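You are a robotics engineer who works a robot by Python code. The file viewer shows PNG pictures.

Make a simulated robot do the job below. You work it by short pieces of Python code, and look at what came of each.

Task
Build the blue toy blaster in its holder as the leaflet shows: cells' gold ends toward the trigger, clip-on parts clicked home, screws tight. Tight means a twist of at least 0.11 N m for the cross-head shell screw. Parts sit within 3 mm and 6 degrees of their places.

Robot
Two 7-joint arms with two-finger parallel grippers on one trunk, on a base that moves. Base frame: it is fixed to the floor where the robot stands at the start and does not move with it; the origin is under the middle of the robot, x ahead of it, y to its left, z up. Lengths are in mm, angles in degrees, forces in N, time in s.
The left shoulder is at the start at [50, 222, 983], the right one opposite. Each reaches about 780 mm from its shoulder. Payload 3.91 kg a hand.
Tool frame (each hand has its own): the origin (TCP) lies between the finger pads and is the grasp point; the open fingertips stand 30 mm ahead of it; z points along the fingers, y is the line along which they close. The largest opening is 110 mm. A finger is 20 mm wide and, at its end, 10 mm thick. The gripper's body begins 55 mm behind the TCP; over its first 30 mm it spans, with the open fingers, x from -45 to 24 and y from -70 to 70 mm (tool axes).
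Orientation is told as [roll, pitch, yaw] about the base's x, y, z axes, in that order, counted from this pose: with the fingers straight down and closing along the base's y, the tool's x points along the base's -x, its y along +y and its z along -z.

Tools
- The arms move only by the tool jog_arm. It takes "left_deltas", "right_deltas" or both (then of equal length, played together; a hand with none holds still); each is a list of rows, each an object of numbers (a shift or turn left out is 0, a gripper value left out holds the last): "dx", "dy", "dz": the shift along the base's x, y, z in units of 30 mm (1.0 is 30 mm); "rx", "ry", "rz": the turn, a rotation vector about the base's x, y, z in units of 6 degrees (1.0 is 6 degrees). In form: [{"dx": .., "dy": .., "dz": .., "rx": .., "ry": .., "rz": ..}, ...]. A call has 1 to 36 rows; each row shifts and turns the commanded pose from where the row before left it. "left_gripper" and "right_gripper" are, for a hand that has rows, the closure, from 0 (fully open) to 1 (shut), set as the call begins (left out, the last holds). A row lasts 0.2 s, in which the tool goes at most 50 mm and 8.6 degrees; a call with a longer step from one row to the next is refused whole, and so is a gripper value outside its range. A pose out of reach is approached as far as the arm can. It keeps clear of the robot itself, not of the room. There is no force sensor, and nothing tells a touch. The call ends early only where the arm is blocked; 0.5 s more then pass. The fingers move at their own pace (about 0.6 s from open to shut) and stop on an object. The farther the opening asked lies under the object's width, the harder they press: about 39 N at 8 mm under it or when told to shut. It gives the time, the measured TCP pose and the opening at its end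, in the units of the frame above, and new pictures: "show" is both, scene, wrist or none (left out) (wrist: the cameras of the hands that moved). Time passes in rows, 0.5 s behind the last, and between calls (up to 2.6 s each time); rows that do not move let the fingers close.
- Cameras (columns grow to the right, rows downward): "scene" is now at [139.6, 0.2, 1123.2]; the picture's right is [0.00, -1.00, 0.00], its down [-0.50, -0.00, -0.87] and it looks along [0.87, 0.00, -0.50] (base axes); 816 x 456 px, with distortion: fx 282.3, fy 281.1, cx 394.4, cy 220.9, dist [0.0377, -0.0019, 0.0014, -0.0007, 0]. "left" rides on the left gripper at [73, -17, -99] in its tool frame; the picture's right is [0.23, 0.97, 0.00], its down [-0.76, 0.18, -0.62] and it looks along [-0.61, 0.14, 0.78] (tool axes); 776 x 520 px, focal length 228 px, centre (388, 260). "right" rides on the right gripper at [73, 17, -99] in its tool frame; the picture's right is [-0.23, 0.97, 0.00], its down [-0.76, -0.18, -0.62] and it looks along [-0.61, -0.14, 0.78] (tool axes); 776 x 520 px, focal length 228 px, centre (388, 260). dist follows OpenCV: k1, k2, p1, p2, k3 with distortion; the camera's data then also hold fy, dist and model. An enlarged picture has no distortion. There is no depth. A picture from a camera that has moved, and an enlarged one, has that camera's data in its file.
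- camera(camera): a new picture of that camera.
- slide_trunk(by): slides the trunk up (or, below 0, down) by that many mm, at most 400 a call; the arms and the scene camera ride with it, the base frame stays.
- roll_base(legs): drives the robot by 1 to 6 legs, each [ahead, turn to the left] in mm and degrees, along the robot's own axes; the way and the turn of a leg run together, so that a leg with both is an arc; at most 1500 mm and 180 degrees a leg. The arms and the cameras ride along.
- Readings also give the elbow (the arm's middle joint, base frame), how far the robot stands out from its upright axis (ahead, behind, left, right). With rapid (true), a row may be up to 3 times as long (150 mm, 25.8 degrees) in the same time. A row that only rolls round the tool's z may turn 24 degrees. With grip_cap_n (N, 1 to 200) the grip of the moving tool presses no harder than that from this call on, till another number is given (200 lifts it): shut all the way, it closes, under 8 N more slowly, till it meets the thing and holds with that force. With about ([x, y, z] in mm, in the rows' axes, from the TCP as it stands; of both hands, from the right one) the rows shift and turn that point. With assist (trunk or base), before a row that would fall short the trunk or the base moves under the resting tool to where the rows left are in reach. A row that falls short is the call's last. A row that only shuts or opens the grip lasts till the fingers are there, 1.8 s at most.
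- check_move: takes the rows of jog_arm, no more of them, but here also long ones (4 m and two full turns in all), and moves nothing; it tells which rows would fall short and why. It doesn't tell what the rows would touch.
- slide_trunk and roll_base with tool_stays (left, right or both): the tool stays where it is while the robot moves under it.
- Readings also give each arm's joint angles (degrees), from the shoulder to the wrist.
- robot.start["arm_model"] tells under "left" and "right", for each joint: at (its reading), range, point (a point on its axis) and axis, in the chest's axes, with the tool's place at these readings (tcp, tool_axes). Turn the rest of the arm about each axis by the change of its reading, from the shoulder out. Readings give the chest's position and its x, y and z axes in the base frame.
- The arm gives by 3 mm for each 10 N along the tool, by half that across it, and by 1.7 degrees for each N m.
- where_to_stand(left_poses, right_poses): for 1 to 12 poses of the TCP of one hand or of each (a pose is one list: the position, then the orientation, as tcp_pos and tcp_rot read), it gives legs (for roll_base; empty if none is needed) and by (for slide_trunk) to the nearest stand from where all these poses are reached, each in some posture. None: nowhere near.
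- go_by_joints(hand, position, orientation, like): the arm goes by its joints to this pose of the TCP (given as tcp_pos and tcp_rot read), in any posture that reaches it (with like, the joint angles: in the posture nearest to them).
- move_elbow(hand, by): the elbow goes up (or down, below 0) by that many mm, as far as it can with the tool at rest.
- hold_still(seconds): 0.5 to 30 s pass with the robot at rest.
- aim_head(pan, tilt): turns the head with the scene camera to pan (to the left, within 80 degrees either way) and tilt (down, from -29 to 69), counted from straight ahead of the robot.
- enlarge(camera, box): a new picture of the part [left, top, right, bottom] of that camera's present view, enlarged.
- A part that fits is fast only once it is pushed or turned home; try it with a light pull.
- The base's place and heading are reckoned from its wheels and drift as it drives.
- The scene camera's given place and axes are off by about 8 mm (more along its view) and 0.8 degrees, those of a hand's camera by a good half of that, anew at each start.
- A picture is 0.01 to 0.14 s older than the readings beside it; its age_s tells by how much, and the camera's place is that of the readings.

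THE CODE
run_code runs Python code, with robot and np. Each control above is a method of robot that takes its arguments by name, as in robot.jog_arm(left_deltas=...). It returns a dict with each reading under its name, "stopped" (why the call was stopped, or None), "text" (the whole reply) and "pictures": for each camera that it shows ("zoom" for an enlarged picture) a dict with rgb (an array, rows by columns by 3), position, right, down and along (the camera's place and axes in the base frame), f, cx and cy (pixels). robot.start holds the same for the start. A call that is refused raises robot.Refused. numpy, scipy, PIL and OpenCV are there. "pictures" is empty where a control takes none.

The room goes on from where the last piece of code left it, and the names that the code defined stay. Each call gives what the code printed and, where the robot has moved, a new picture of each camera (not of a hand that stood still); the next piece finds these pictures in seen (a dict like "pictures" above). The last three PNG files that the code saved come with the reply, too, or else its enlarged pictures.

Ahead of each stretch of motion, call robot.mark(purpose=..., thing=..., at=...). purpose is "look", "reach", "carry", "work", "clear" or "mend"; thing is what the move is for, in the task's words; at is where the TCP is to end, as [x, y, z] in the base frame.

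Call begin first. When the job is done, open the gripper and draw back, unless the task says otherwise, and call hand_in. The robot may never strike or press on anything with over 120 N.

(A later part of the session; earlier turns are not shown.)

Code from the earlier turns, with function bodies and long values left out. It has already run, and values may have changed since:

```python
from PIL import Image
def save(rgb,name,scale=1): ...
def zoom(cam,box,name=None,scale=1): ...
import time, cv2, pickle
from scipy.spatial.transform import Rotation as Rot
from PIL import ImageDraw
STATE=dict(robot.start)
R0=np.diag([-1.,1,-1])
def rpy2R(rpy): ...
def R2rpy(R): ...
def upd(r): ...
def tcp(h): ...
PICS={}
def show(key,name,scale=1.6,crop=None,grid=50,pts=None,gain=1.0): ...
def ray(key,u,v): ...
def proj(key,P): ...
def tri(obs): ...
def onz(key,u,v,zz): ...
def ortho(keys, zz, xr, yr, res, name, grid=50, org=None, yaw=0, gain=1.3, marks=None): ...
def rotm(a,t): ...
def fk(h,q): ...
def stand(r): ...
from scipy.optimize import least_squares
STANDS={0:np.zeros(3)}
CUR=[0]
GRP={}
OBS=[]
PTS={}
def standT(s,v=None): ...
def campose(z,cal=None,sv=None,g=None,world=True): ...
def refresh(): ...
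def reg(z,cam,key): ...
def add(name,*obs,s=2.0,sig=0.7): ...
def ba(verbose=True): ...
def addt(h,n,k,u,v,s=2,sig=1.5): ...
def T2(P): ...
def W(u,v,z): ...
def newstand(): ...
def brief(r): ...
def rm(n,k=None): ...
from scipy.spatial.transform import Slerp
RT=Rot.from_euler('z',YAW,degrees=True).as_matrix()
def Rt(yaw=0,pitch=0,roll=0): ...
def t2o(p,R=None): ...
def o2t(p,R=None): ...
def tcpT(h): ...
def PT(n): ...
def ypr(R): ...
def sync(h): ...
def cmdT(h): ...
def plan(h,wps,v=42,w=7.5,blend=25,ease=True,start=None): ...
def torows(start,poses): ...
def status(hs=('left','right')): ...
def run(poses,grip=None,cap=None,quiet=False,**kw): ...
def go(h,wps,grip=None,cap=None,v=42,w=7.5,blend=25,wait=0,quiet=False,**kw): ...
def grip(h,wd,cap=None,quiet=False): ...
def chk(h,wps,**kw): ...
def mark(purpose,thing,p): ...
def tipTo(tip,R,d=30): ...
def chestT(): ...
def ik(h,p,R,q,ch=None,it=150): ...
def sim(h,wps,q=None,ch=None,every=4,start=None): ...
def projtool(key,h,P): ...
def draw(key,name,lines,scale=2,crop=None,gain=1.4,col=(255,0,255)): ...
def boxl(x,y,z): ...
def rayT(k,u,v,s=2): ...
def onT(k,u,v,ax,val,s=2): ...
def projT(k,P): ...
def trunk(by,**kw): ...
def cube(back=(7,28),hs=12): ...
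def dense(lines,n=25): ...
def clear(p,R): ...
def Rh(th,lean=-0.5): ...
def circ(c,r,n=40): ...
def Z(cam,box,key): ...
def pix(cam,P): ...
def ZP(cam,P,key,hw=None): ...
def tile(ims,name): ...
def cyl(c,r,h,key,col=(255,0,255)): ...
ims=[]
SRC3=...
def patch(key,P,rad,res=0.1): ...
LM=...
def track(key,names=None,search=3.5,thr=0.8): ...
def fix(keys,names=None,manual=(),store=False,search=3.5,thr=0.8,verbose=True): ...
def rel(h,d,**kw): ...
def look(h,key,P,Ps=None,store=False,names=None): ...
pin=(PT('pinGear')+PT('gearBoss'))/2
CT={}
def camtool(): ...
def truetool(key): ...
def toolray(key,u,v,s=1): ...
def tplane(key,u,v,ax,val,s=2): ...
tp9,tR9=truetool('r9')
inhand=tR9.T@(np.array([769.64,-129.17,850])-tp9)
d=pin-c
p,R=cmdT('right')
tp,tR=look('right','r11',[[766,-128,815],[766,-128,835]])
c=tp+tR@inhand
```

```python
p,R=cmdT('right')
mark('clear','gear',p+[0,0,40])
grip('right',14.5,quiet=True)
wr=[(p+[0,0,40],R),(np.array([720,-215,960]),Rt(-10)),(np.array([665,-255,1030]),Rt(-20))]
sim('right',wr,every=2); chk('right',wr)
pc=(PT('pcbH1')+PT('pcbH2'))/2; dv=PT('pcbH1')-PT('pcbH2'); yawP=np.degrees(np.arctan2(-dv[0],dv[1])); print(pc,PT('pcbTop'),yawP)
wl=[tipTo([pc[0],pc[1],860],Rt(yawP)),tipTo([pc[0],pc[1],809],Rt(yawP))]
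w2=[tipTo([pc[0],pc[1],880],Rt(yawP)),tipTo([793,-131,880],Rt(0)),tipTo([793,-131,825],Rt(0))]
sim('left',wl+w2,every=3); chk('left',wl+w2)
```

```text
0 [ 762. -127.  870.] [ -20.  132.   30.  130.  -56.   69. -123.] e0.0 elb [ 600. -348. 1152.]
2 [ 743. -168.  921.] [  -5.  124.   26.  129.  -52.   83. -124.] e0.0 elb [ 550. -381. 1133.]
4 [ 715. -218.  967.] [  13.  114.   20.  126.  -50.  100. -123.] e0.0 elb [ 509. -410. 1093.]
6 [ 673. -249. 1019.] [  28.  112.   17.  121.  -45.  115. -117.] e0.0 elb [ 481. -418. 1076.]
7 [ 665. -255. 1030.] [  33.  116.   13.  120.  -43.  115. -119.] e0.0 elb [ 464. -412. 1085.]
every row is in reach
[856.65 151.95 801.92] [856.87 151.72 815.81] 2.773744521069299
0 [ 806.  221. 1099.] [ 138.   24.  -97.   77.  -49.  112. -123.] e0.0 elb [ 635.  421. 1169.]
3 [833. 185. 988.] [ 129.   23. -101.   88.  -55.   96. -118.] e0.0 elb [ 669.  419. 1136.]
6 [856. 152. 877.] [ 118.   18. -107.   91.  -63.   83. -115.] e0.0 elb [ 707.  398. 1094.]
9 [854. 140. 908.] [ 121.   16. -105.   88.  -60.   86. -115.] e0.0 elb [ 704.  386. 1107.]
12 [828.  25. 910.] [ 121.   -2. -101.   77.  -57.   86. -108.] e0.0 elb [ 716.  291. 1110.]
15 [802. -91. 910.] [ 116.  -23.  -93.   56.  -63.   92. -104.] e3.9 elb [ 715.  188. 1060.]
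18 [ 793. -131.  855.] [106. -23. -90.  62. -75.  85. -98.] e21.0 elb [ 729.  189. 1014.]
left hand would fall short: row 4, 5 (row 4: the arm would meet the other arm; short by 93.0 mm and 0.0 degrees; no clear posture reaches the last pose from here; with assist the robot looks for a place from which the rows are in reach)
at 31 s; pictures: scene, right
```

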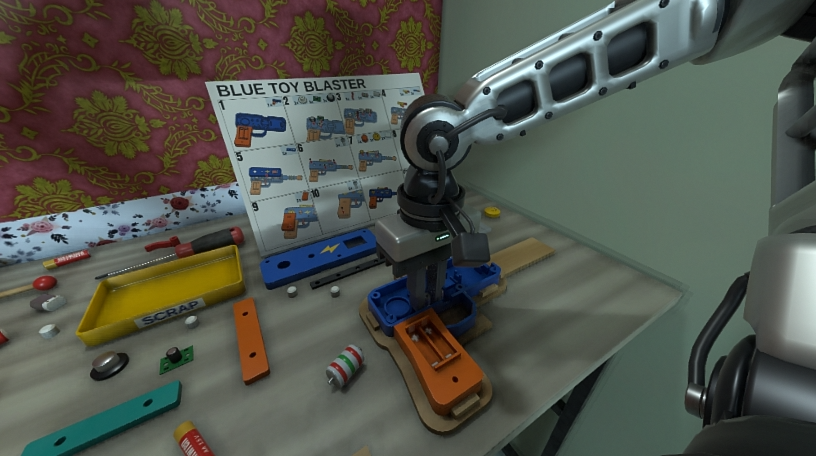

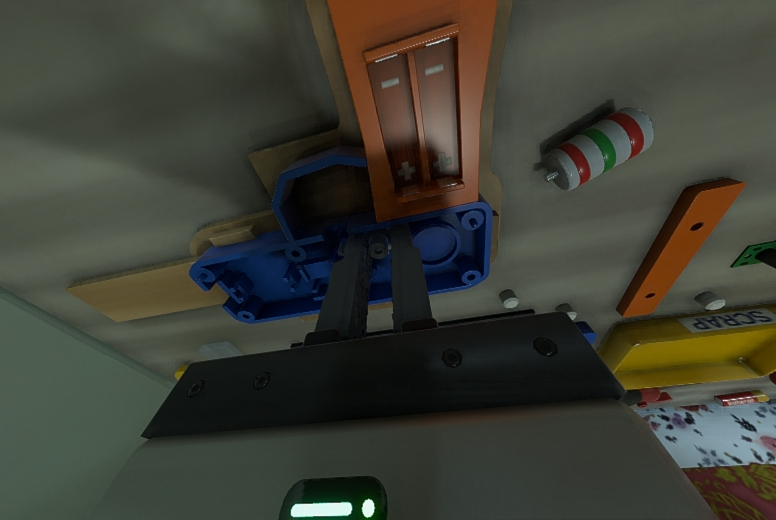

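```python
c,Rc=chestT(); print(c,ypr(Rc@R0))
tasks=[('pcb',[857,152,809],Rt(0)),('pcbP',[793,-131,825],Rt(0)),('spk',[885,211,808],Rt(0)),('spkP',[780,-94,820],Rt(0)),
('trig',[1135,168,811],Rt(0)),('trigP',[760,-149,830],Rt(90)),('mot',[1048,300,803],Rt(215)),('motP',[781,-172,822],Rt(90)),('drum',[742,-8,806],Rt(113)),('drumP',[781,-217,822],Rt(90)),
('scope',[985,362,803],Rt(116)),('scopeP',[828,-172,822],Rt(90)),('bar',[1160,505,806],Rt(90,12)),('barP',[781,-300,820],Rt(90,12)),('top',[952,-50,803],Rt(90)),('topP',[781,-160,830],Rt(90)),('cell2',[1165,315,802],Rt(104,10))]
for hd,dz in[(-32,0),(-40,0),(-40,50),(-46,50)]:
    ch=(c+[0,0,dz],Rot.from_euler('z',hd,degrees=True).as_matrix()); q=STATE['left_joint angles']; print('heading',hd,dz)
    prev=None
    for n,tip,R in tasks:
        p,_=tipTo(tip,R)
        if prev is not None:
            sl=Slerp([0,1],Rot.from_matrix([prev[1],R]))
            for s in np.linspace(0,1,8): q,e,el,wr=ik('left',prev[0]*(1-s)+p*s+[0,0,60],sl(s).as_matrix(),q,ch)
        q,e,el,wr=ik('left',p,R,q,ch); prev=(p,R); print('  ',n,q.round(0),'e%.0f'%e,el.round(0))
```

```text
[426.61  74.76 962.6 ] [ 5.05 -0.    0.  ]
heading -32 0
   pcb [ 129.   75. -118.  128.  -76.   92.  -97.] e0 [ 803.  435. 1015.]
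   pcbP [ 119.   15. -110.   94.  -62.   78.  -77.] e0 [ 838.  149. 1098.]
   spk [ 133.   87. -120.  125.  -81.   99. -110.] e0 [770. 471. 978.]
   spkP [ 122.   21. -112.  104.  -63.   75.  -74.] e0 [ 842.  180. 1107.]
   trig [ 109.   45. -118.   45.  -70.   90. -151.] e0 [ 873.  290. 1027.]
   trigP [ 128.    7. -118.   93.  -51.   70.   12.] e0 [ 800.  123. 1138.]
   mot [ 144.   74. -147.   82.  -76.   88.   68.] e0 [ 795.  439. 1029.]
   motP [ 119.    6. -112.   85.  -59.   77.   11.] e0 [ 819.  108. 1099.]
   drum [ 132.   31. -119.  127.  -63.   66.   46.] e0 [ 831.  245. 1134.]
   drumP [ 116.   -2. -111.   71.  -58.   79.    7.] e0 [ 800.   68. 1085.]
   scope [ 136.   97. -120.   96.  -93.  106.  -32.] e0 [740. 492. 943.]
   scopeP [ 114.    9. -110.   78.  -63.   81.    5.] e0 [ 833.  114. 1078.]
   bar [ 110.   62. -147.   13.  -45.   79. -113.] e7 [855. 366. 985.]
   barP [102. -22. -93.  42. -89.  94.   5.] e0 [ 743.  -12. 1016.]
   top [ 97.  34. -90.  82. -85.  95. -10.] e0 [883. 229. 995.]
   topP [101.  12. -88.  88. -79.  95.  19.] e0 [ 854.  118. 1022.]
   cell2 [ 97.  64. -89.  50. -95.  88. -59.] e0 [848. 380. 981.]
heading -40 0
   pcb [ 134.   91. -118.  134.  -79.  102.  -95.] e0 [812. 430. 966.]
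   pcbP [ 121.   26. -112.  102.  -64.   78.  -72.] e0 [ 864.  144. 1098.]
   spk [ 103.  102.  -87.  130.  -81.  104. -111.] e0 [768. 464. 955.]
   spkP [101.  35. -88. 112. -78.  94. -62.] e0 [ 898.  168. 1014.]
   trig [  98.   63.  -88.   57.  -92.   99. -146.] e0 [889. 311. 985.]
   trigP [104.  23. -90. 101. -76.  93.  29.] e0 [ 880.  113. 1032.]
   mot [112.  93. -99.  87. -92. 103.  69.] e0 [803. 439. 961.]
   motP [103.  21. -92.  94. -77.  92.  23.] e0 [ 876.  100. 1027.]
   drum [107.  47. -92. 134. -75.  89.  60.] e0 [ 899.  234. 1025.]
   drumP [103.  12. -92.  81. -78.  92.  19.] e0 [ 857.   61. 1026.]
   scope [ 94. 109. -81.  99. -89. 103. -34.] e0 [731. 484. 960.]
   scopeP [ 94.  23. -81.  88. -87. 101.  16.] e0 [885. 105. 985.]
   bar [  96.   71.  -26.    8. -154.   89. -118.] e0 [865. 361. 992.]
   barP [  93.   -8.  -79.   57. -105.  103.   13.] e0 [791. -21. 984.]
   top [ 83.  46. -69.  92. -95. 106.  -6.] e0 [905. 223. 943.]
   topP [ 88.  20. -71.  96. -90. 109.  26.] e0 [882.  95. 958.]
   cell2 [  82.   78.  -66.   58. -103.   93.  -58.] e0 [853. 383. 960.]
heading -40 50
   pcb [ 128.   93. -123.  136.  -88.   94.  -96.] e0 [ 806.  435. 1006.]
   pcbP [ 115.   25. -114.  104.  -70.   73.  -69.] e0 [ 874.  135. 1123.]
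   spk [ 133.  107. -123.  131.  -93.  104. -112.] e0 [762. 462. 957.]
   spkP [ 119.   30. -118.  114.  -71.   70.  -66.] e0 [ 876.  162. 1134.]
   trig [ 112.   61. -125.   59.  -73.   83. -147.] e0 [ 886.  310. 1062.]
   trigP [ 123.   16. -122.  103.  -61.   65.   22.] e0 [ 841.  104. 1164.]
   mot [ 158.   99. -147.   88.  -99.  101.   68.] e0 [799. 438. 973.]
   motP [ 118.   15. -120.   96.  -63.   68.   18.] e0 [ 848.   91. 1141.]
   drum [ 132.   36. -131.  136.  -73.   58.   56.] e0 [ 860.  211. 1172.]
   drumP [ 115.    8. -119.   83.  -61.   70.   14.] e0 [ 831.   54. 1129.]
   scope [ 124.  113. -109.  100. -100.  105.  -35.] e0 [730. 478. 954.]
   scopeP [ 107.   22. -108.   89.  -73.   79.   14.] e0 [ 876.  108. 1091.]
   bar [  94.   71. -119.    2.  -59.   80. -120.] e1 [ 873.  350. 1011.]
   barP [  97.  -23. -147.    2.  -25.  115.  -23.] e103 [ 733.  -57. 1028.]
<string>:88: RuntimeWarning: divide by zero encountered in scalar divide
   top [  88.  -23. -147.    2.  -60.  115.  -31.] e149 [733. -57. 987.]
   topP [  94.  -23. -147.    2.  -30.  115.  -25.] e93 [ 734.  -58. 1013.]
   cell2 [  75.  -23. -147.    2.  -98.  115.  -12.] e501 [725. -50. 934.]
heading -46 50
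   pcb [ 131.  106. -121.  140.  -90.  104.  -98.] e0 [800. 427. 961.]
   pcbP [ 117.   34. -116.  110.  -72.   73.  -65.] e0 [ 891.  129. 1122.]
   spk [ 117.  116. -105.  134.  -92.  104. -115.] e0 [750. 456. 957.]
   spkP [ 108.   42. -105.  120.  -80.   81.  -59.] e0 [ 910.  161. 1080.]
   trig [ 106.   75. -109.   65.  -85.   89. -144.] e0 [ 890.  321. 1034.]
   trigP [ 111.   30. -107.  109.  -75.   79.   31.] e0 [ 891.  103. 1101.]
   mot [ 130.  107. -115.   91. -101.  103.   66.] e0 [797. 429. 962.]
   motP [ 111.   27. -110.  102.  -74.   77.   26.] e0 [ 886.   90. 1102.]
   drum [ 119.   51. -117.  141.  -81.   74.   63.] e0 [ 905.  218. 1102.]
   drumP [ 109.   19. -109.   90.  -72.   77.   22.] e0 [ 870.   52. 1098.]
   scope [113. 121. -98. 102. -99. 104. -38.] e0 [725. 467. 956.]
   scopeP [ 102.   32. -101.   96.  -80.   85.   19.] e0 [ 902.  106. 1064.]
   bar [  93.   79.  -79.    2.  -98.   81. -122.] e1 [ 881.  340. 1021.]
   barP [  96.  -23. -147.    2.  -32.  115.  -18.] e92 [ 718.  -89. 1025.]
   top [  86.  -23. -147.    2.  -65.  115.  -25.] e186 [716. -87. 977.]
   topP [  93.  -23. -147.    2.  -36.  115.  -21.] e105 [ 718.  -89. 1008.]
   cell2 [  72.  -23. -147.    2.  -92.  115.    0.] e528 [702. -72. 902.]
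at 31 s; pictures: none, as the robot has not moved
```

```python
p,R=cmdT('right')
wr=[(p+[0,0,60],R),(np.array([770,-165,1060]),Rt(-10))]
sim('right',wr,every=10)
pt=PT('pcbTop'); wl=[tipTo([pt[0],pt[1],850],Rt(yawP)),tipTo([pt[0],pt[1],809.5],Rt(yawP))]
mark('reach','circuit board',wl[-1][0])
a=plan('right',wr,blend=10); b=plan('left',wl[:1]); b+=plan('left',wl[1:],v=14,start=b[-1])
run({'right':a,'left':b},grip={'left':26})
Z('left',[170,20,590,310],'l12w'); fix('l12w')
ZP('left',[pt,pt-[0,0,14]],'l12'); tp,tR=truetool('l12'); print(tp,ypr(tR),'post in tool',tR.T@(pt-tp))
draw('l12','a.png',cyl(pt,5,14,'l12'),1.6,gain=1.7)
```

```text
0 [ 762. -127.  869.] [ -20.  132.   30.  130.  -56.   69. -123.] e0.0 elb [ 601. -347. 1152.]
6 [ 770. -165. 1060.] [  -5.  136.   37.  103.  -38.  100. -130.] e0.0 elb [ 548. -337. 1182.]
right t 33.6 tcp [ 771.2 -165.  1061. ] ypr [-10.1   0.    0.1] err [ 1.2 -0.   1. ] [ 0.1 -0.  -0.1] w 15.4 
   q [-5.3, 135.7, 36.8, 102.5, -38.4, 100.4, -129.4] elb [ 549. -337. 1183.] chest z 963.0
left t 33.6 tcp [855.2 152.3 839.8] ypr [ 3.  -0.1 -0.1] err [-1.6  0.6  0.3] [-0.1  0.1  0.2] w 26.2 
   q [116.2, 17.8, -111.0, 93.5, -65.2, 77.3, -113.8] elb [ 712.  397. 1084.] chest z 963.0
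l12w fix [ 0.   -0.    0.03] [-1.31  0.58  1.65] {'ohole': 0.45, 'ohole2': 0.34, 'teal': 0.43, 'teal2': 0.17}
[856.61 151.52 839.89] [ 2.98 -0.29  0.09] post in tool [-0.39  0.14 24.08]
at 34 s; pictures: scene, right, left, a.png
```

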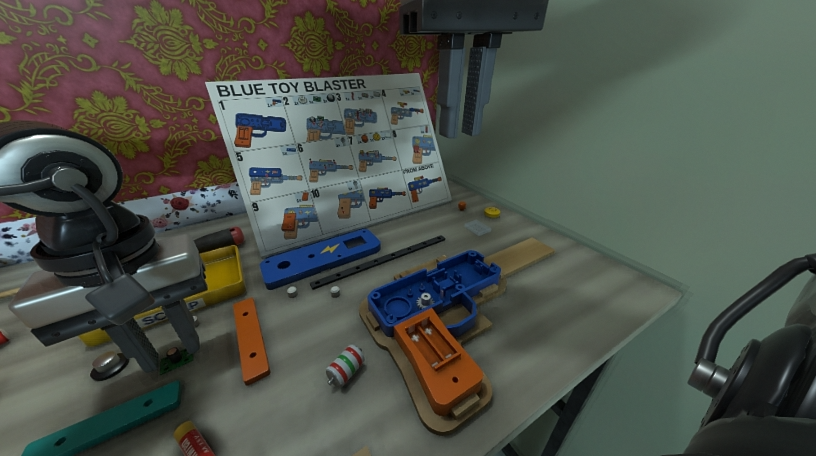

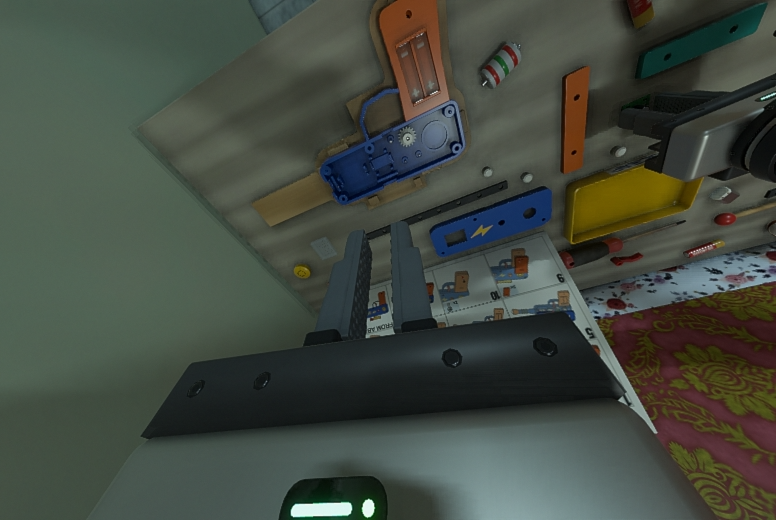

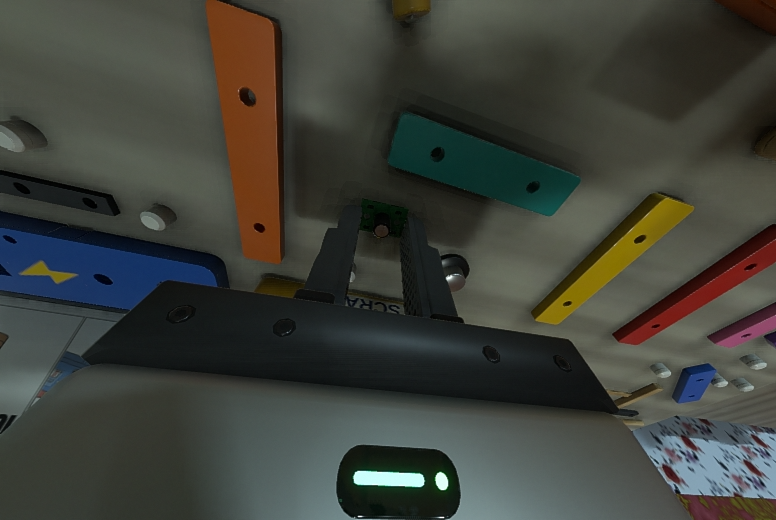

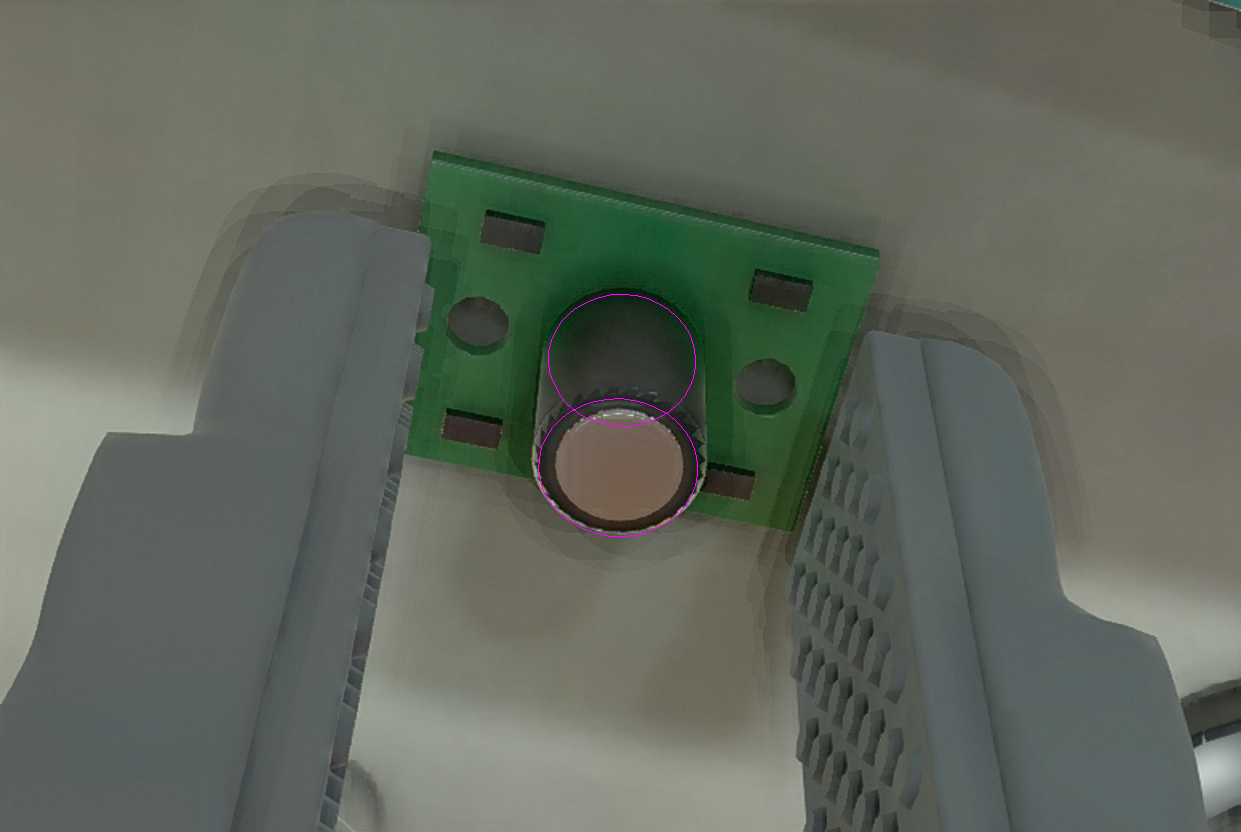

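```python
add('pcbTop',('l12',619,469),s=1.6);add('pcbH2',('l12',478,325),s=1.6);add('pcbH1',('l12',765,387),s=1.6);add('pcbC2',('l12',434,158),s=1.6);add('pcbC1',('l12',878,256),s=1.6);add('pcbC4',('l12',794,530),s=1.6)
fix('l12w',store=True)
addt('left','f1-1','l12',430,236,1.6) if False else None
rel('left',[0,0,-0.8],grip=0,cap=15,wait=5)
ZP('left',[pt,pt-[0,0,14]],'l13')
p,R=cmdT('left'); mark('carry','circuit board',[793,-131,870])
go('left',[(p+[0,0,75],R)],quiet=True)
def base(legs,**kw):
    old=np.array(STATE['robot x, y, heading']); r=upd(robot.roll_base(legs=legs,**kw)); prev=CUR[0]
    s=newstand(); STANDS[s]=STANDS[prev].copy()
    for h in('left','right'): sync(h)
    print(r['stopped'],STATE['robot x, y, heading'],STATE['stands out']); status(); return r
base([[0,-45]])
upd(robot.aim_head(pan=12,tilt=45))
```

```text
l12w fix [-0.   -0.01  0.03] [-1.27  0.57  1.61] {'ohole': 0.44, 'ohole2': 0.32, 'teal': 0.47, 'teal2': 0.16}
left t 35.8 tcp [855.8 152.1 840.2] ypr [ 3.  -0.1 -0.1] err [-1.1  0.4  1.5] [-0.1  0.1  0.2] w 9.9 
   q [116.1, 17.7, -110.9, 93.3, -65.2, 77.4, -113.9] elb [ 712.  397. 1084.] chest z 963.0
None [437.1, -42.5, -54.1] [479.0, 293.0, 359.0, 496.0]
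left t 39.4 tcp [ 786.6 -168.3  914.3] ypr [-41.    0.1  -0.1] err [0. 0. 0.] [0. 0. 0.] w 9.9 
   q [122.6, 17.5, -106.6, 88.6, -59.0, 85.8, -116.9] elb [ 842.  115. 1114.] chest z 962.6
right t 39.4 tcp [ 508.1 -338.1 1060.8] ypr [-54.1  -0.1   0.1] err [0. 0. 0.] [0. 0. 0.] w 15.4 
   q [-5.2, 135.7, 36.8, 102.4, -38.4, 100.5, -129.5] elb [ 227. -309. 1184.] chest z 962.6
at 41 s; pictures: scene, right, left, 150_zoom.png, 151_zoom.png
```

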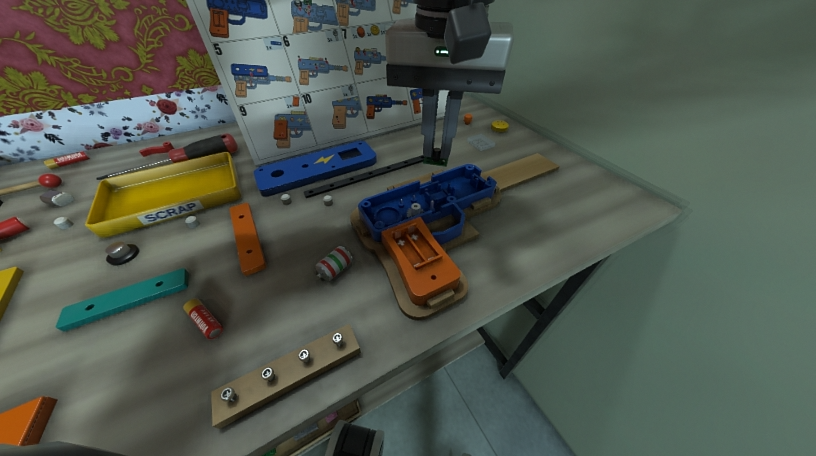

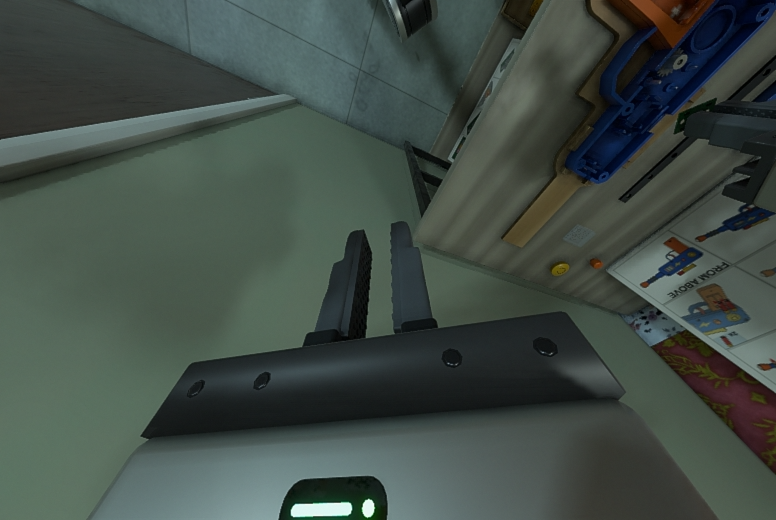

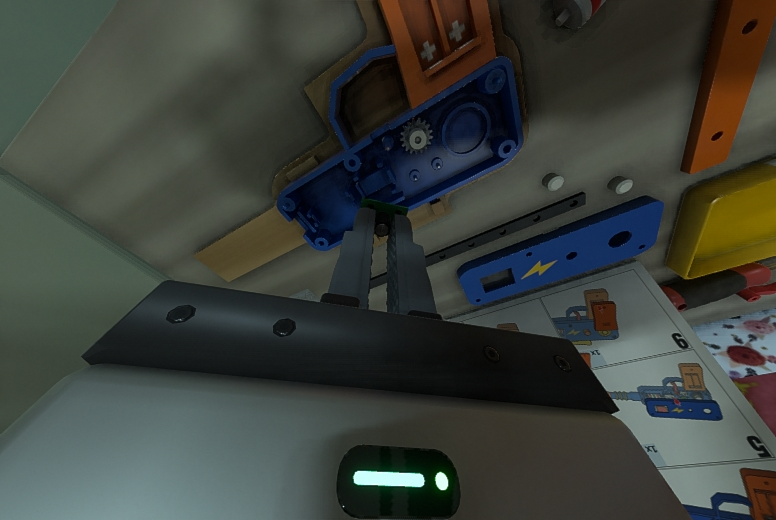

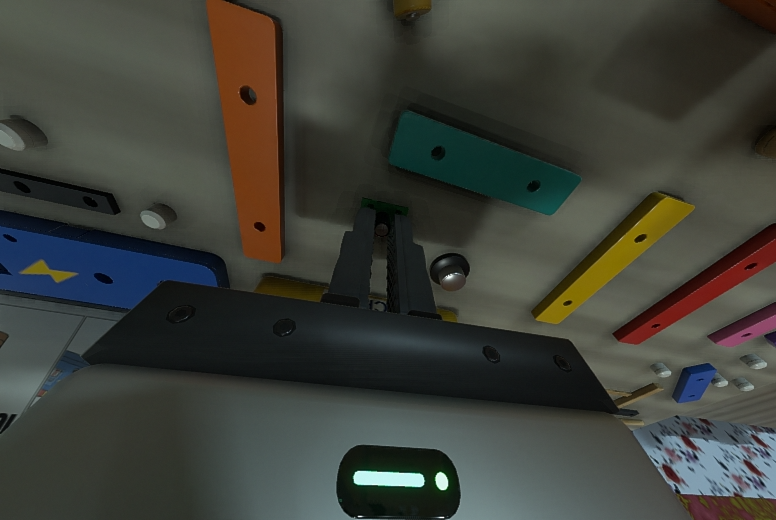

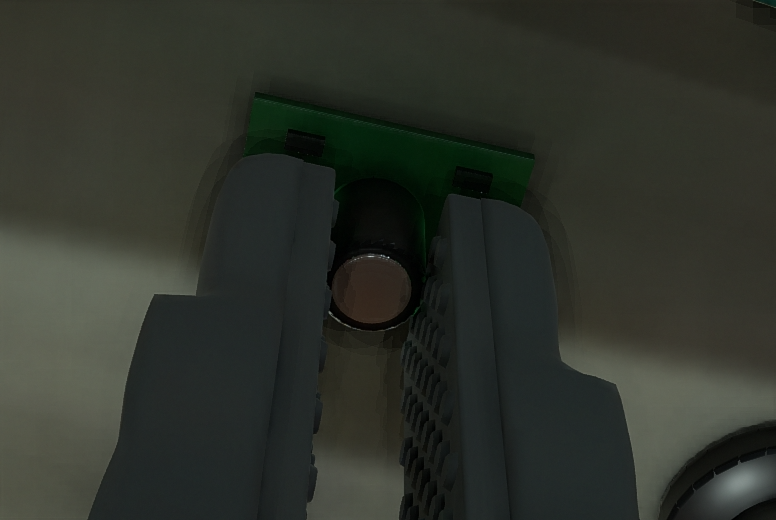

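```python
def reloc(keys,search=14):
    n=0
    for k in keys:
        t=track(k,search=search,thr=0.85)
        if not t: continue
        ds=np.array([b[1:] for uv,b in t.values()]); print(k,{m:(round(b[1],1),round(b[2],1)) for m,(uv,b) in t.items()})
        med=np.median(ds,0)
        for m,(uv,b) in t.items():
            if np.hypot(*(np.array(b[1:])-med))<4: OBS.append((m,k,uv[0],uv[1],0.8)); n+=1
    return n
Z('left',[260,10,660,290],'l14w'); Z('scene',[280,160,520,300],'s14w'); Z('scene',[50,180,370,420],'s14x'); Z('right',[540,0,776,290],'r14w')
reloc(['l14w','s14w','s14x','r14w'])
t0=time.time(); ba(); print(time.time()-t0); camtool(); status()
```

```text
l14w {'bossRear': (np.float64(-0.7), np.float64(-0.3)), 'bossMid': (np.float64(0.2), np.float64(-0.3)), 'bossFront': (np.float64(0.8), np.float64(0.1)), 'gripC': (np.float64(0.0), np.float64(-0.5)), 'capB': (np.float64(0.9), np.float64(-0.1)), 'capC': (np.float64(-0.8), np.float64(-0.1)), 'topH1': (np.float64(-1.0), np.float64(0.8)), 'topH2': (np.float64(-0.2), np.float64(1.4))}
s14w {'bossRear': (np.float64(-0.7), np.float64(0.4)), 'bossMid': (np.float64(0.7), np.float64(0.1)), 'plusL': (np.float64(-0.1), np.float64(0.4)), 'plusR': (np.float64(0.0), np.float64(0.8)), 'griphole': (np.float64(0.2), np.float64(-0.2)), 'gripC': (np.float64(0.2), np.float64(0.5)), 'strip7': (np.float64(0.8), np.float64(1.5)), 'strip8': (np.float64(-0.4), np.float64(2.0)), 'capC': (np.float64(1.1), np.float64(1.2))}
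s14x {'bossRear': (np.float64(-0.6), np.float64(0.4)), 'plusL': (np.float64(-0.1), np.float64(0.4)), 'strip8': (np.float64(-0.4), np.float64(2.0)), 'ohole': (np.float64(0.0), np.float64(1.1)), 'ohole2': (np.float64(0.3), np.float64(1.5)), 'teal': (np.float64(-0.4), np.float64(1.4)), 'teal2': (np.float64(-0.8), np.float64(1.1)), 'capA': (np.float64(1.3), np.float64(1.8)), 'capB': (np.float64(1.5), np.float64(1.2)), 'capC': (np.float64(1.1), np.float64(1.3)), 'capD': (np.float64(0.3), np.float64(2.4))}
r14w {'bossMid': (np.float64(-0.1), np.float64(0.1)), 'bossFront': (np.float64(0.6), np.float64(0.2)), 'gripC': (np.float64(-0.1), np.float64(0.0)), 'strip1': (np.float64(1.0), np.float64(1.5)), 'strip2': (np.float64(1.8), np.float64(1.4)), 'strip3': (np.float64(1.9), np.float64(1.4))}
rms 0.62 it 4
scene [-0.22 -0.51  0.84] [-6.85  4.63 -3.04] sd [0.07 0.07 0.06] [0.68 0.65 0.62]
left [0.22 0.09 0.08] [2.6  0.61 5.93] sd [0.09 0.07 0.07] [0.59 0.64 0.72]
right [-0.23  0.11  0.29] [ 4.37 -8.2   1.75] sd [0.08 0.07 0.07] [0.52 0.53 0.66]
stand 1 [-5.1   3.28  0.14] [0.8  0.72 0.06]
stand 2 [-3.66  4.73 -0.17] [0.96 0.85 0.09]
 bad ('right', 'f-11') rf0 [-0.9  -4.47]
1.1083407402038574
left 5 [ 70.01 -13.18 -94.65] [0.7  1.1  0.66]
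right 12 [ 77.75  23.33 -91.78] [1.12 0.6  0.88]
left t 41.0 tcp [ 786.4 -168.4  914.2] ypr [-41.6   0.1   0. ] err [-0.3 -0.1 -0.1] [ 0.1 -0.1 -0.2] w 9.9 
   q [122.6, 17.5, -106.6, 88.6, -58.9, 85.8, -116.9] elb [ 843.  114. 1114.] chest z 962.6
right t 41.0 tcp [ 507.  -336.5 1060.8] ypr [-54.5  -0.1   0.1] err [-0.2  0.   0. ] [0. 0. 0.] w 15.4 
   q [-5.2, 135.8, 36.8, 102.4, -38.4, 100.5, -129.5] elb [ 225. -304. 1182.] chest z 962.6
at 41 s; pictures: 157_zoom.png, 158_zoom.png, 159_zoom.png
```

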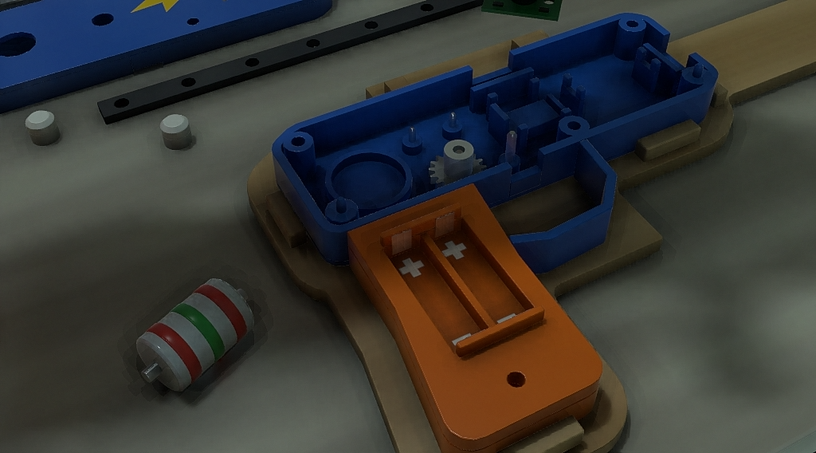

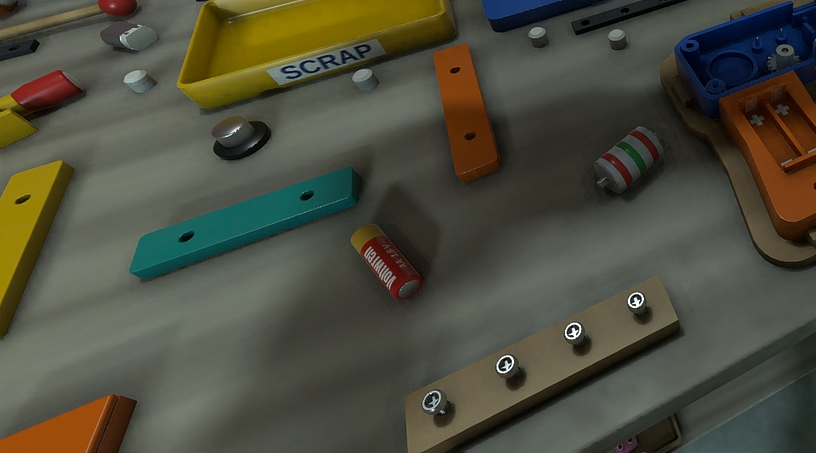

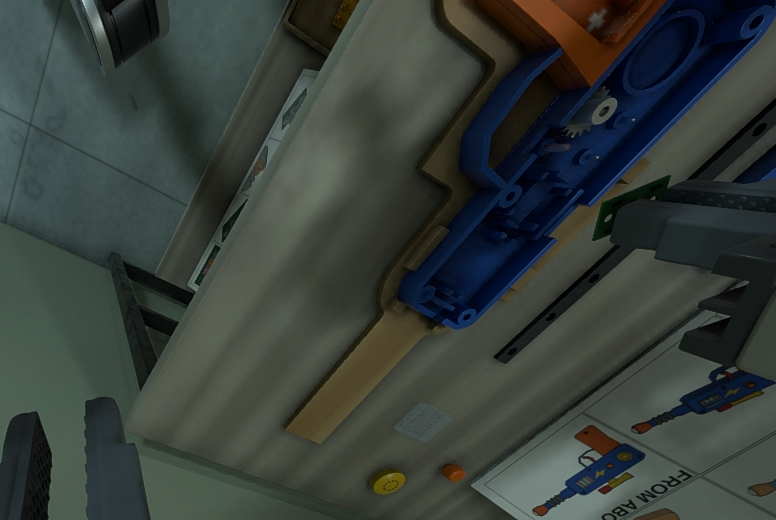

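```python
def patches(names,keys,name,rad=8):
    rows=[]
    for n in names:
        row=[]
        for k in keys:
            A=patch(k,PT(n),rad); A=np.zeros((161,161,3)) if A is None else (A[::-1,::-1]*16*1.3)
            im=Image.fromarray(np.clip(A,0,255).astype(np.uint8)); d=ImageDraw.Draw(im); c=im.width//2
            d.line([(c-40,c),(c+40,c)],fill=(255,255,0)); d.line([(c,c-40),(c,c+40)],fill=(255,255,0)); d.text((2,2),k,fill=(255,255,255)); row.append(np.array(im))
        rows.append(np.concatenate(row,1))
    Image.fromarray(np.concatenate(rows,0)).save(name)
patches(['bossRear','bossMid','bossFront','plusR','gripC'],['s1','r1','s3','r9','s9','r10w','r11w','l14w','s14w'],'a.png')
```

```text
at 41 s; pictures: a.png
```

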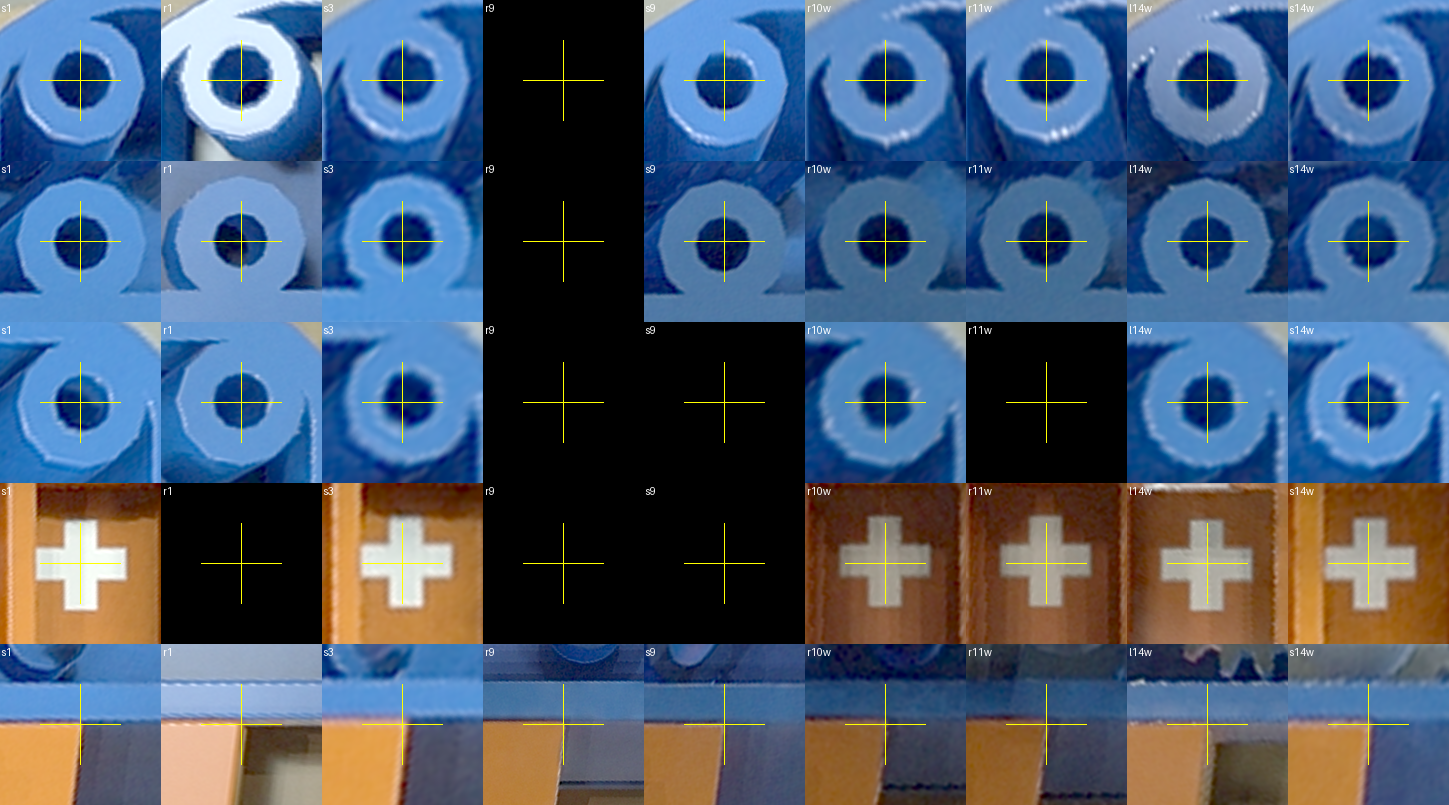

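```python
SRC4=r'''
CIRC={'bossRear':2.65,'bossMid':2.65,'bossFront':2.65,'griphole':2.65,'topH1':2.9,'topH2':2.9,'topH3':2.9}
for n in('strip1','strip2','strip3','strip7','strip8','stB1','stB2','stB5'): CIRC[n]=3.0
for n in('ohole','ohole2','teal','teal2','yel1','yel2'): CIRC[n]=3.0
SYM={'plusL':(5.6,5.6),'plusR':(5.6,5.6),'minusL':(3,5.6),'minusR':(3,5.6)}
def findc(key,P,r,search,res=0.1,dr=(0,),sign=1):
    best=None; B=patch(key,P,r+1.5+search,res)
    if B is None: return None
    B=cv2.GaussianBlur(B.mean(2),(0,0),1.2); gy=np.gradient(B,axis=1); gx=np.gradient(B,axis=0); m=np.hypot(gx,gy); s=np.percentile(m,90)+1e-6
    gx=gx/(m+s);gy=gy/(m+s)
    a=np.arange(-(r+1.5),r+1.5+1e-6,res); X,Y=np.meshgrid(a,a,indexing='ij'); rr=np.hypot(X,Y)+1e-9
    for d in dr:
        w=np.exp(-((rr-r-d)/0.15)**2/2); w/=w.sum()
        c=sign*(cv2.matchTemplate(gx.astype(np.float32),(w*X/rr).astype(np.float32),cv2.TM_CCORR)+cv2.matchTemplate(gy.astype(np.float32),(w*Y/rr).astype(np.float32),cv2.TM_CCORR))
        i,j=np.unravel_index(c.argmax(),c.shape)
        if best is None or c[i,j]>best[0]: best=(float(c[i,j]),(i-(c.shape[0]-1)/2)*res,(j-(c.shape[1]-1)/2)*res,r+d)
    return best
def findplus(key,P,n,search):
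    B=patch(key,P,5.6+search)
    if B is None: return None
    a=np.arange(-5.6,5.6+1e-6,0.1); X,Y=np.meshgrid(a,a,indexing='ij')
    A=((abs(X)<1.6)&(abs(Y)<4.5))
    if 'plus' in n: A=A|((abs(Y)<1.6)&(abs(X)<4.5))
    c=cv2.matchTemplate(np.ascontiguousarray(B[...,2]),cv2.GaussianBlur(A.astype(np.float32),(0,0),2),cv2.TM_CCOEFF_NORMED); i,j=np.unravel_index(c.argmax(),c.shape)
    return (float(c[i,j]),(i-(c.shape[0]-1)/2)*.1,(j-(c.shape[1]-1)/2)*.1,0)
HID=set()
def detect(key,n,P,search):
    if n in CIRC:
        b=findc(key,P,CIRC[n],search); return b if b and b[0]>0.36 else None
    b=findplus(key,P,n,search); return b if b and b[0]>0.85 else None
def track(key,names=None,search=3.5,thr=None):
    out={}
    for n in names or list(CIRC)+list(SYM):
        if n in HID or n not in PTS: continue
        P=PT(n); b=detect(key,n,P,search)
        if b and max(abs(b[1]),abs(b[2]))<search-0.05: out[n]=(projT(key,P+[b[1],b[2],0]),b[:3])
    return out
'''
exec(SRC4)
for n in CIRC:
    o=[(k,findc(k,onT(k,u,v,2,PT(n)[2],1),CIRC[n],1.0,dr=np.arange(-.6,.61,.1))) for m,k,u,v,s in OBS if m==n]
    o=[b for k,b in o if b]; print(n,np.median([b[3] for b in o]).round(2),np.round([b[0] for b in o],2)); CIRC[n]=float(np.median([b[3] for b in o]))
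new=[]
for m,k,u,v,s in OBS:
    if m in CIRC or m in SYM:
        P=onT(k,u,v,2,PT(m)[2],1); b=detect(k,m,P,1.2)
        if b and max(abs(b[1]),abs(b[2]))<1.15: u,v=projT(k,P+[b[1],b[2],0]); s=0.45
    new.append((m,k,u,v,s))
OBS[:]=new
for k in('r10w','r10sw','r11w','r11sw','l14w','s14w','s14x','r14w','l12w'):
    have={o[0] for o in OBS if o[1]==k}
    for m,(uv,b) in track(k,search=1.8).items():
        if m not in have: OBS.append((m,k,uv[0],uv[1],0.45))
ba(); camtool()
for n in('bossRear','bossMid','bossFront','griphole','pinPcb1','pinPcb2','pcbBoss1','ring','pinTrig','trigBoss','pcbTop','pcbH1','pcbH2','pcbC1','pcbC2','pcbC4'): print(n,PT(n))
```

```text
bossRear 2.75 [0.51 0.52 0.55 0.52 0.55 0.53 0.54 0.53 0.54 0.51]
bossMid 2.65 [0.55 0.55 0.53 0.62 0.62 0.54 0.61 0.55 0.54 0.55]
bossFront 2.65 [0.52 0.54 0.51 0.57 0.6  0.58 0.45 0.57 0.53 0.52]
griphole 2.85 [0.52 0.55 0.53 0.63 0.61]
topH1 2.9 [0.54 0.54 0.52 0.55]
topH2 2.85 [0.54 0.56 0.54 0.55 0.55 0.55]
topH3 2.9 [0.51 0.55]
strip1 3.3 [0.43 0.53 0.53 0.43 0.35 0.54 0.56 0.53]
strip2 3.3 [0.46 0.5  0.52 0.37 0.33 0.45]
strip3 3.4 [0.44 0.5  0.52 0.41 0.29 0.49]
strip7 3.4 [0.39 0.21 0.32 0.52 0.56]
strip8 3.35 [0.42 0.22 0.29 0.51 0.56 0.52]
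stB1 3.45 [0.47 0.32]
stB2 3.5 [0.48 0.32]
stB5 3.4 [0.5  0.39]
ohole 3.3 [0.52 0.52 0.51 0.54 0.56 0.55 0.51 0.5 ]
ohole2 3.3 [0.52 0.54 0.53 0.51 0.55 0.58 0.52]
teal 3.3 [0.49 0.51 0.52 0.54 0.48 0.46 0.5 ]
teal2 3.3 [0.52 0.55 0.51 0.47 0.53]
yel1 3.35 [0.54 0.56]
yel2 3.35 [0.53 0.55 0.54 0.56]
rms 0.61 it 6
scene [-0.2  -0.51  0.84] [-6.85  4.64 -3.09] sd [0.06 0.06 0.06] [0.6  0.59 0.58]
left [0.26 0.07 0.1 ] [2.55 0.87 6.14] sd [0.08 0.07 0.07] [0.57 0.63 0.69]
right [-0.2   0.08  0.3 ] [ 4.28 -7.89  1.8 ] sd [0.07 0.06 0.06] [0.46 0.48 0.62]
stand 1 [-4.9   3.2   0.13] [0.7  0.65 0.05]
stand 2 [-3.46  4.83 -0.19] [0.87 0.77 0.07]
 bad capB l1b [-1.96  1.08]
 bad ('right', 'f-11') rf0 [-0.84 -5.01]
left 5 [ 69.67 -13.16 -94.65] [0.7  1.1  0.66]
right 12 [ 77.51  23.18 -91.92] [1.12 0.6  0.88]
bossRear [803.42 -73.59 828.37]
bossMid [ 757.52 -178.48  828.41]
bossFront [ 804.38 -245.35  828.38]
griphole [664.52 -89.46 828.44]
pinPcb1 [ 793.44 -121.5   823.46]
pinPcb2 [ 793.46 -141.5   823.26]
pcbBoss1 [ 793.35 -121.34  816.73]
ring [780.51 -94.41 816.62]
pinTrig [ 760.59 -149.48  834.29]
trigBoss [ 760.4  -149.45  819.04]
pcbTop [857.39 151.78 815.92]
pcbH1 [856.52 161.64 802.07]
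pcbH2 [857.35 141.74 802.03]
pcbC1 [845.11 165.78 802.38]
pcbC2 [846.69 136.44 801.91]
pcbC4 [867.06 167.09 801.94]
at 41 s; pictures: none, as the robot has not moved
```

```python
ZP('left',[tcpT('left')[0]-[0,0,30]],'l14')
c2=tplane('l13',255,97,2,38,1); c1=tplane('l13',534,157,2,38,1); top=tplane('l13',372,290,2,24.1,1); print(c1,c2,np.linalg.norm(c1-c2),top)
e=(c1-c2)/np.linalg.norm(c1-c2); print('skew',np.degrees(np.arctan2(e[0],e[1])))
ctr=(PT('pinPcb1')+PT('pinPcb2'))/2
R=Rt(0); tgt=np.array([ctr[0],ctr[1],828.5])-R@np.array([top[0],top[1],38])
p,_=cmdT('left')
go('left',[(tgt+[0,0,22],R),(tgt,R)],blend=10,v=30,wait=1)
tp,tR=look('left','l15',[[793,-131,815],[793,-131,842]])
tile([draw(k,None,cyl(PT('pinPcb1'),1.3,6.7,k)+cyl(PT('pinPcb2'),1.3,6.7,k),2,crop=(170,50,600,420),gain=1.8) for k in('l15','l15s')],'a.png')
```

```text
[10.93 14.2  38.  ] [ 10.85 -15.28  38.  ] 29.479904899257335 [-0.43 -0.42 24.1 ]
skew 0.14490307108082956
left t 42.9 tcp [ 791.5 -128.9  866.5] ypr [0.  0.2 0. ] err [-1.5  2.2  0. ] [ 0.  -0.2  0. ] w 9.9 
   q [125.4, 23.1, -115.7, 101.1, -59.6, 75.6, -74.0] elb [ 853.  145. 1117.] chest z 962.3
l15w fix [ 0.01 -0.08  0.  ] [-0.52 -0.42 -0.45] {'bossRear': 0.16, 'bossMid': 0.18, 'bossFront': 0.27, 'strip1': 0.29, 'strip2': 0.29, 'strip3': 0.19, 'plusL': 0.08, 'plusR': 0.12}
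l15sw fix [0.04 0.08 0.  ] [0.14 0.26 0.73] {'bossRear': 0.23, 'bossMid': 0.02, 'bossFront': 0.08, 'topH2': 0.12, 'strip7': 0.15, 'strip8': 0.09, 'plusL': 0.06, 'plusR': 0.06}
true tool [ 791.69 -129.44  867.11] [-0.12  0.18 -0.04]
at 43 s; pictures: scene, left, a.png
```

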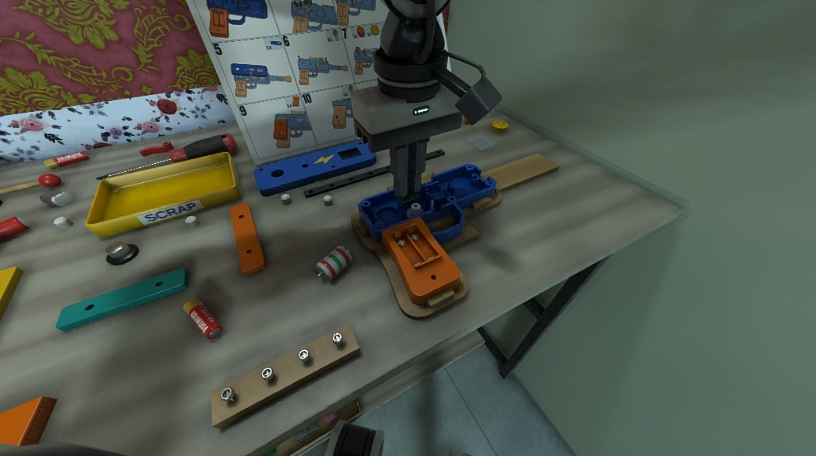

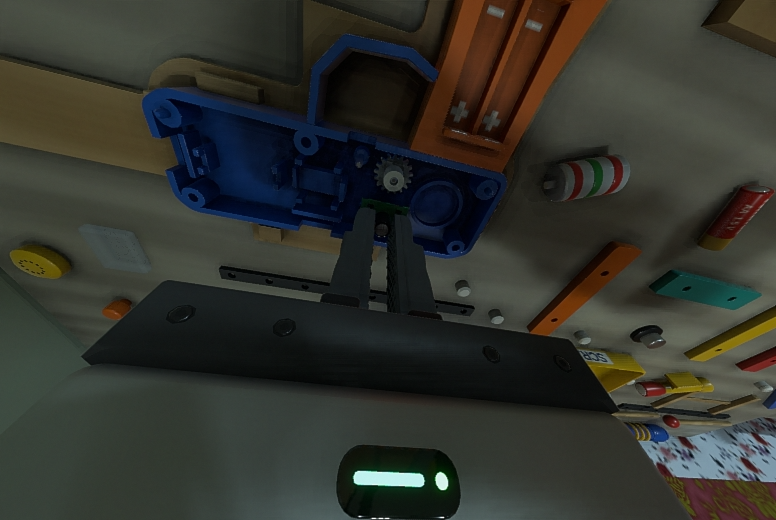

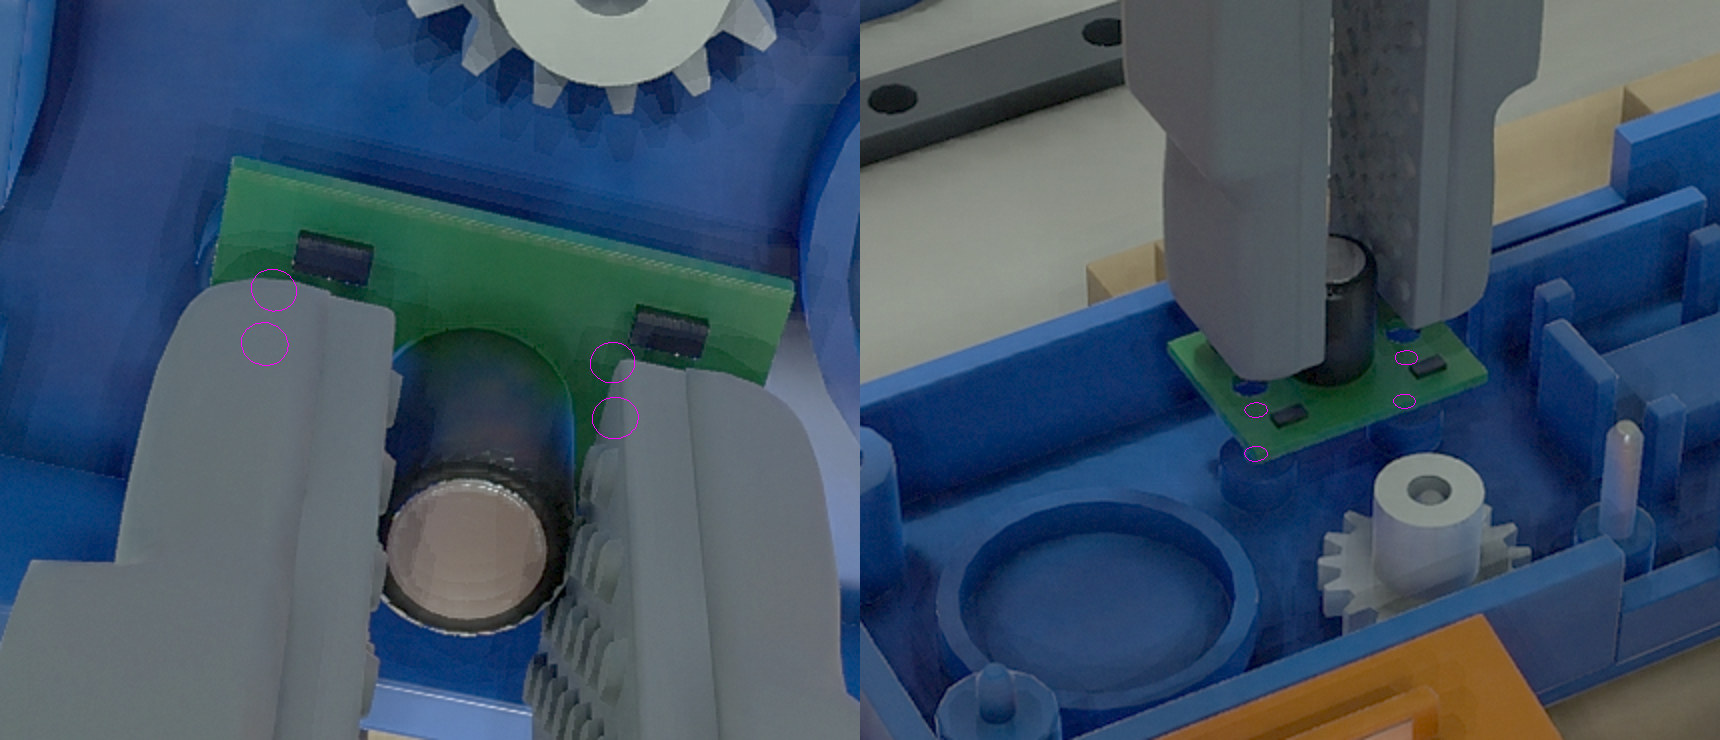

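```python
VIEW={}
def views(specs,name,scale=2,gain=1.8):
    """specs: (key, centre in table axes or None, w, h, lines); remembers the layout for picks"""
    ims=[];x=0;VIEW.clear()
    for key,c,w,h,lines in specs:
        H,Wd=PICS[key]['rgb'].shape[:2]; uv=np.array([Wd/2,H/2]) if c is None else projT(key,c)
        w=min(w,Wd);h=min(h,H); x0=int(np.clip(uv[0]-w/2,0,Wd-w)); y0=int(np.clip(uv[1]-h/2,0,H-h))
        im=draw(key,None,lines,scale,crop=(x0,y0,x0+w,y0+h),gain=gain); VIEW[key]=(x,im.width,x0,y0,scale); x+=im.width; ims.append(im)
    tile(ims,name)
def pk(X,Y):
    for k,(x,w,x0,y0,s) in VIEW.items():
        if x<=X<x+w: return (k,x0+(X-x)/s,y0+Y/s)
def triP(*XY):
    X,e=tri([pk(*q) for q in XY]); return RT.T@X,round(float(e.max()),2)
def onP(XY,zz): return onT(*pk(*XY),2,zz,1)
VIEW.update({'l15':(0,860,170,50,2),'l15s':(860,860,170,50,2)})
c1,e1=triP((793,291),(1255,455)); c2,e2=triP((231,166),(1487,376)); print(c1,e1,c2,e2)
zz=(c1[2]+c2[2])/2; h1=onP((1251,384),zz); h2=onP((1404,331),zz); print(h1,h2,onP((1169,343),zz))
print('top',onP((468,549),zz+13.9)); print(ctr)
```

```text
[ 781.5  -114.92  828.62] 0.14 [ 781.42 -144.87  828.11] 0.02
[ 792.82 -120.42  828.36] [ 792.64 -140.45  828.36] [ 803.75 -115.58  828.36]
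top [ 792.47 -129.82  842.26]
[ 793.45 -131.5   823.36]
at 43 s; pictures: none, as the robot has not moved
```

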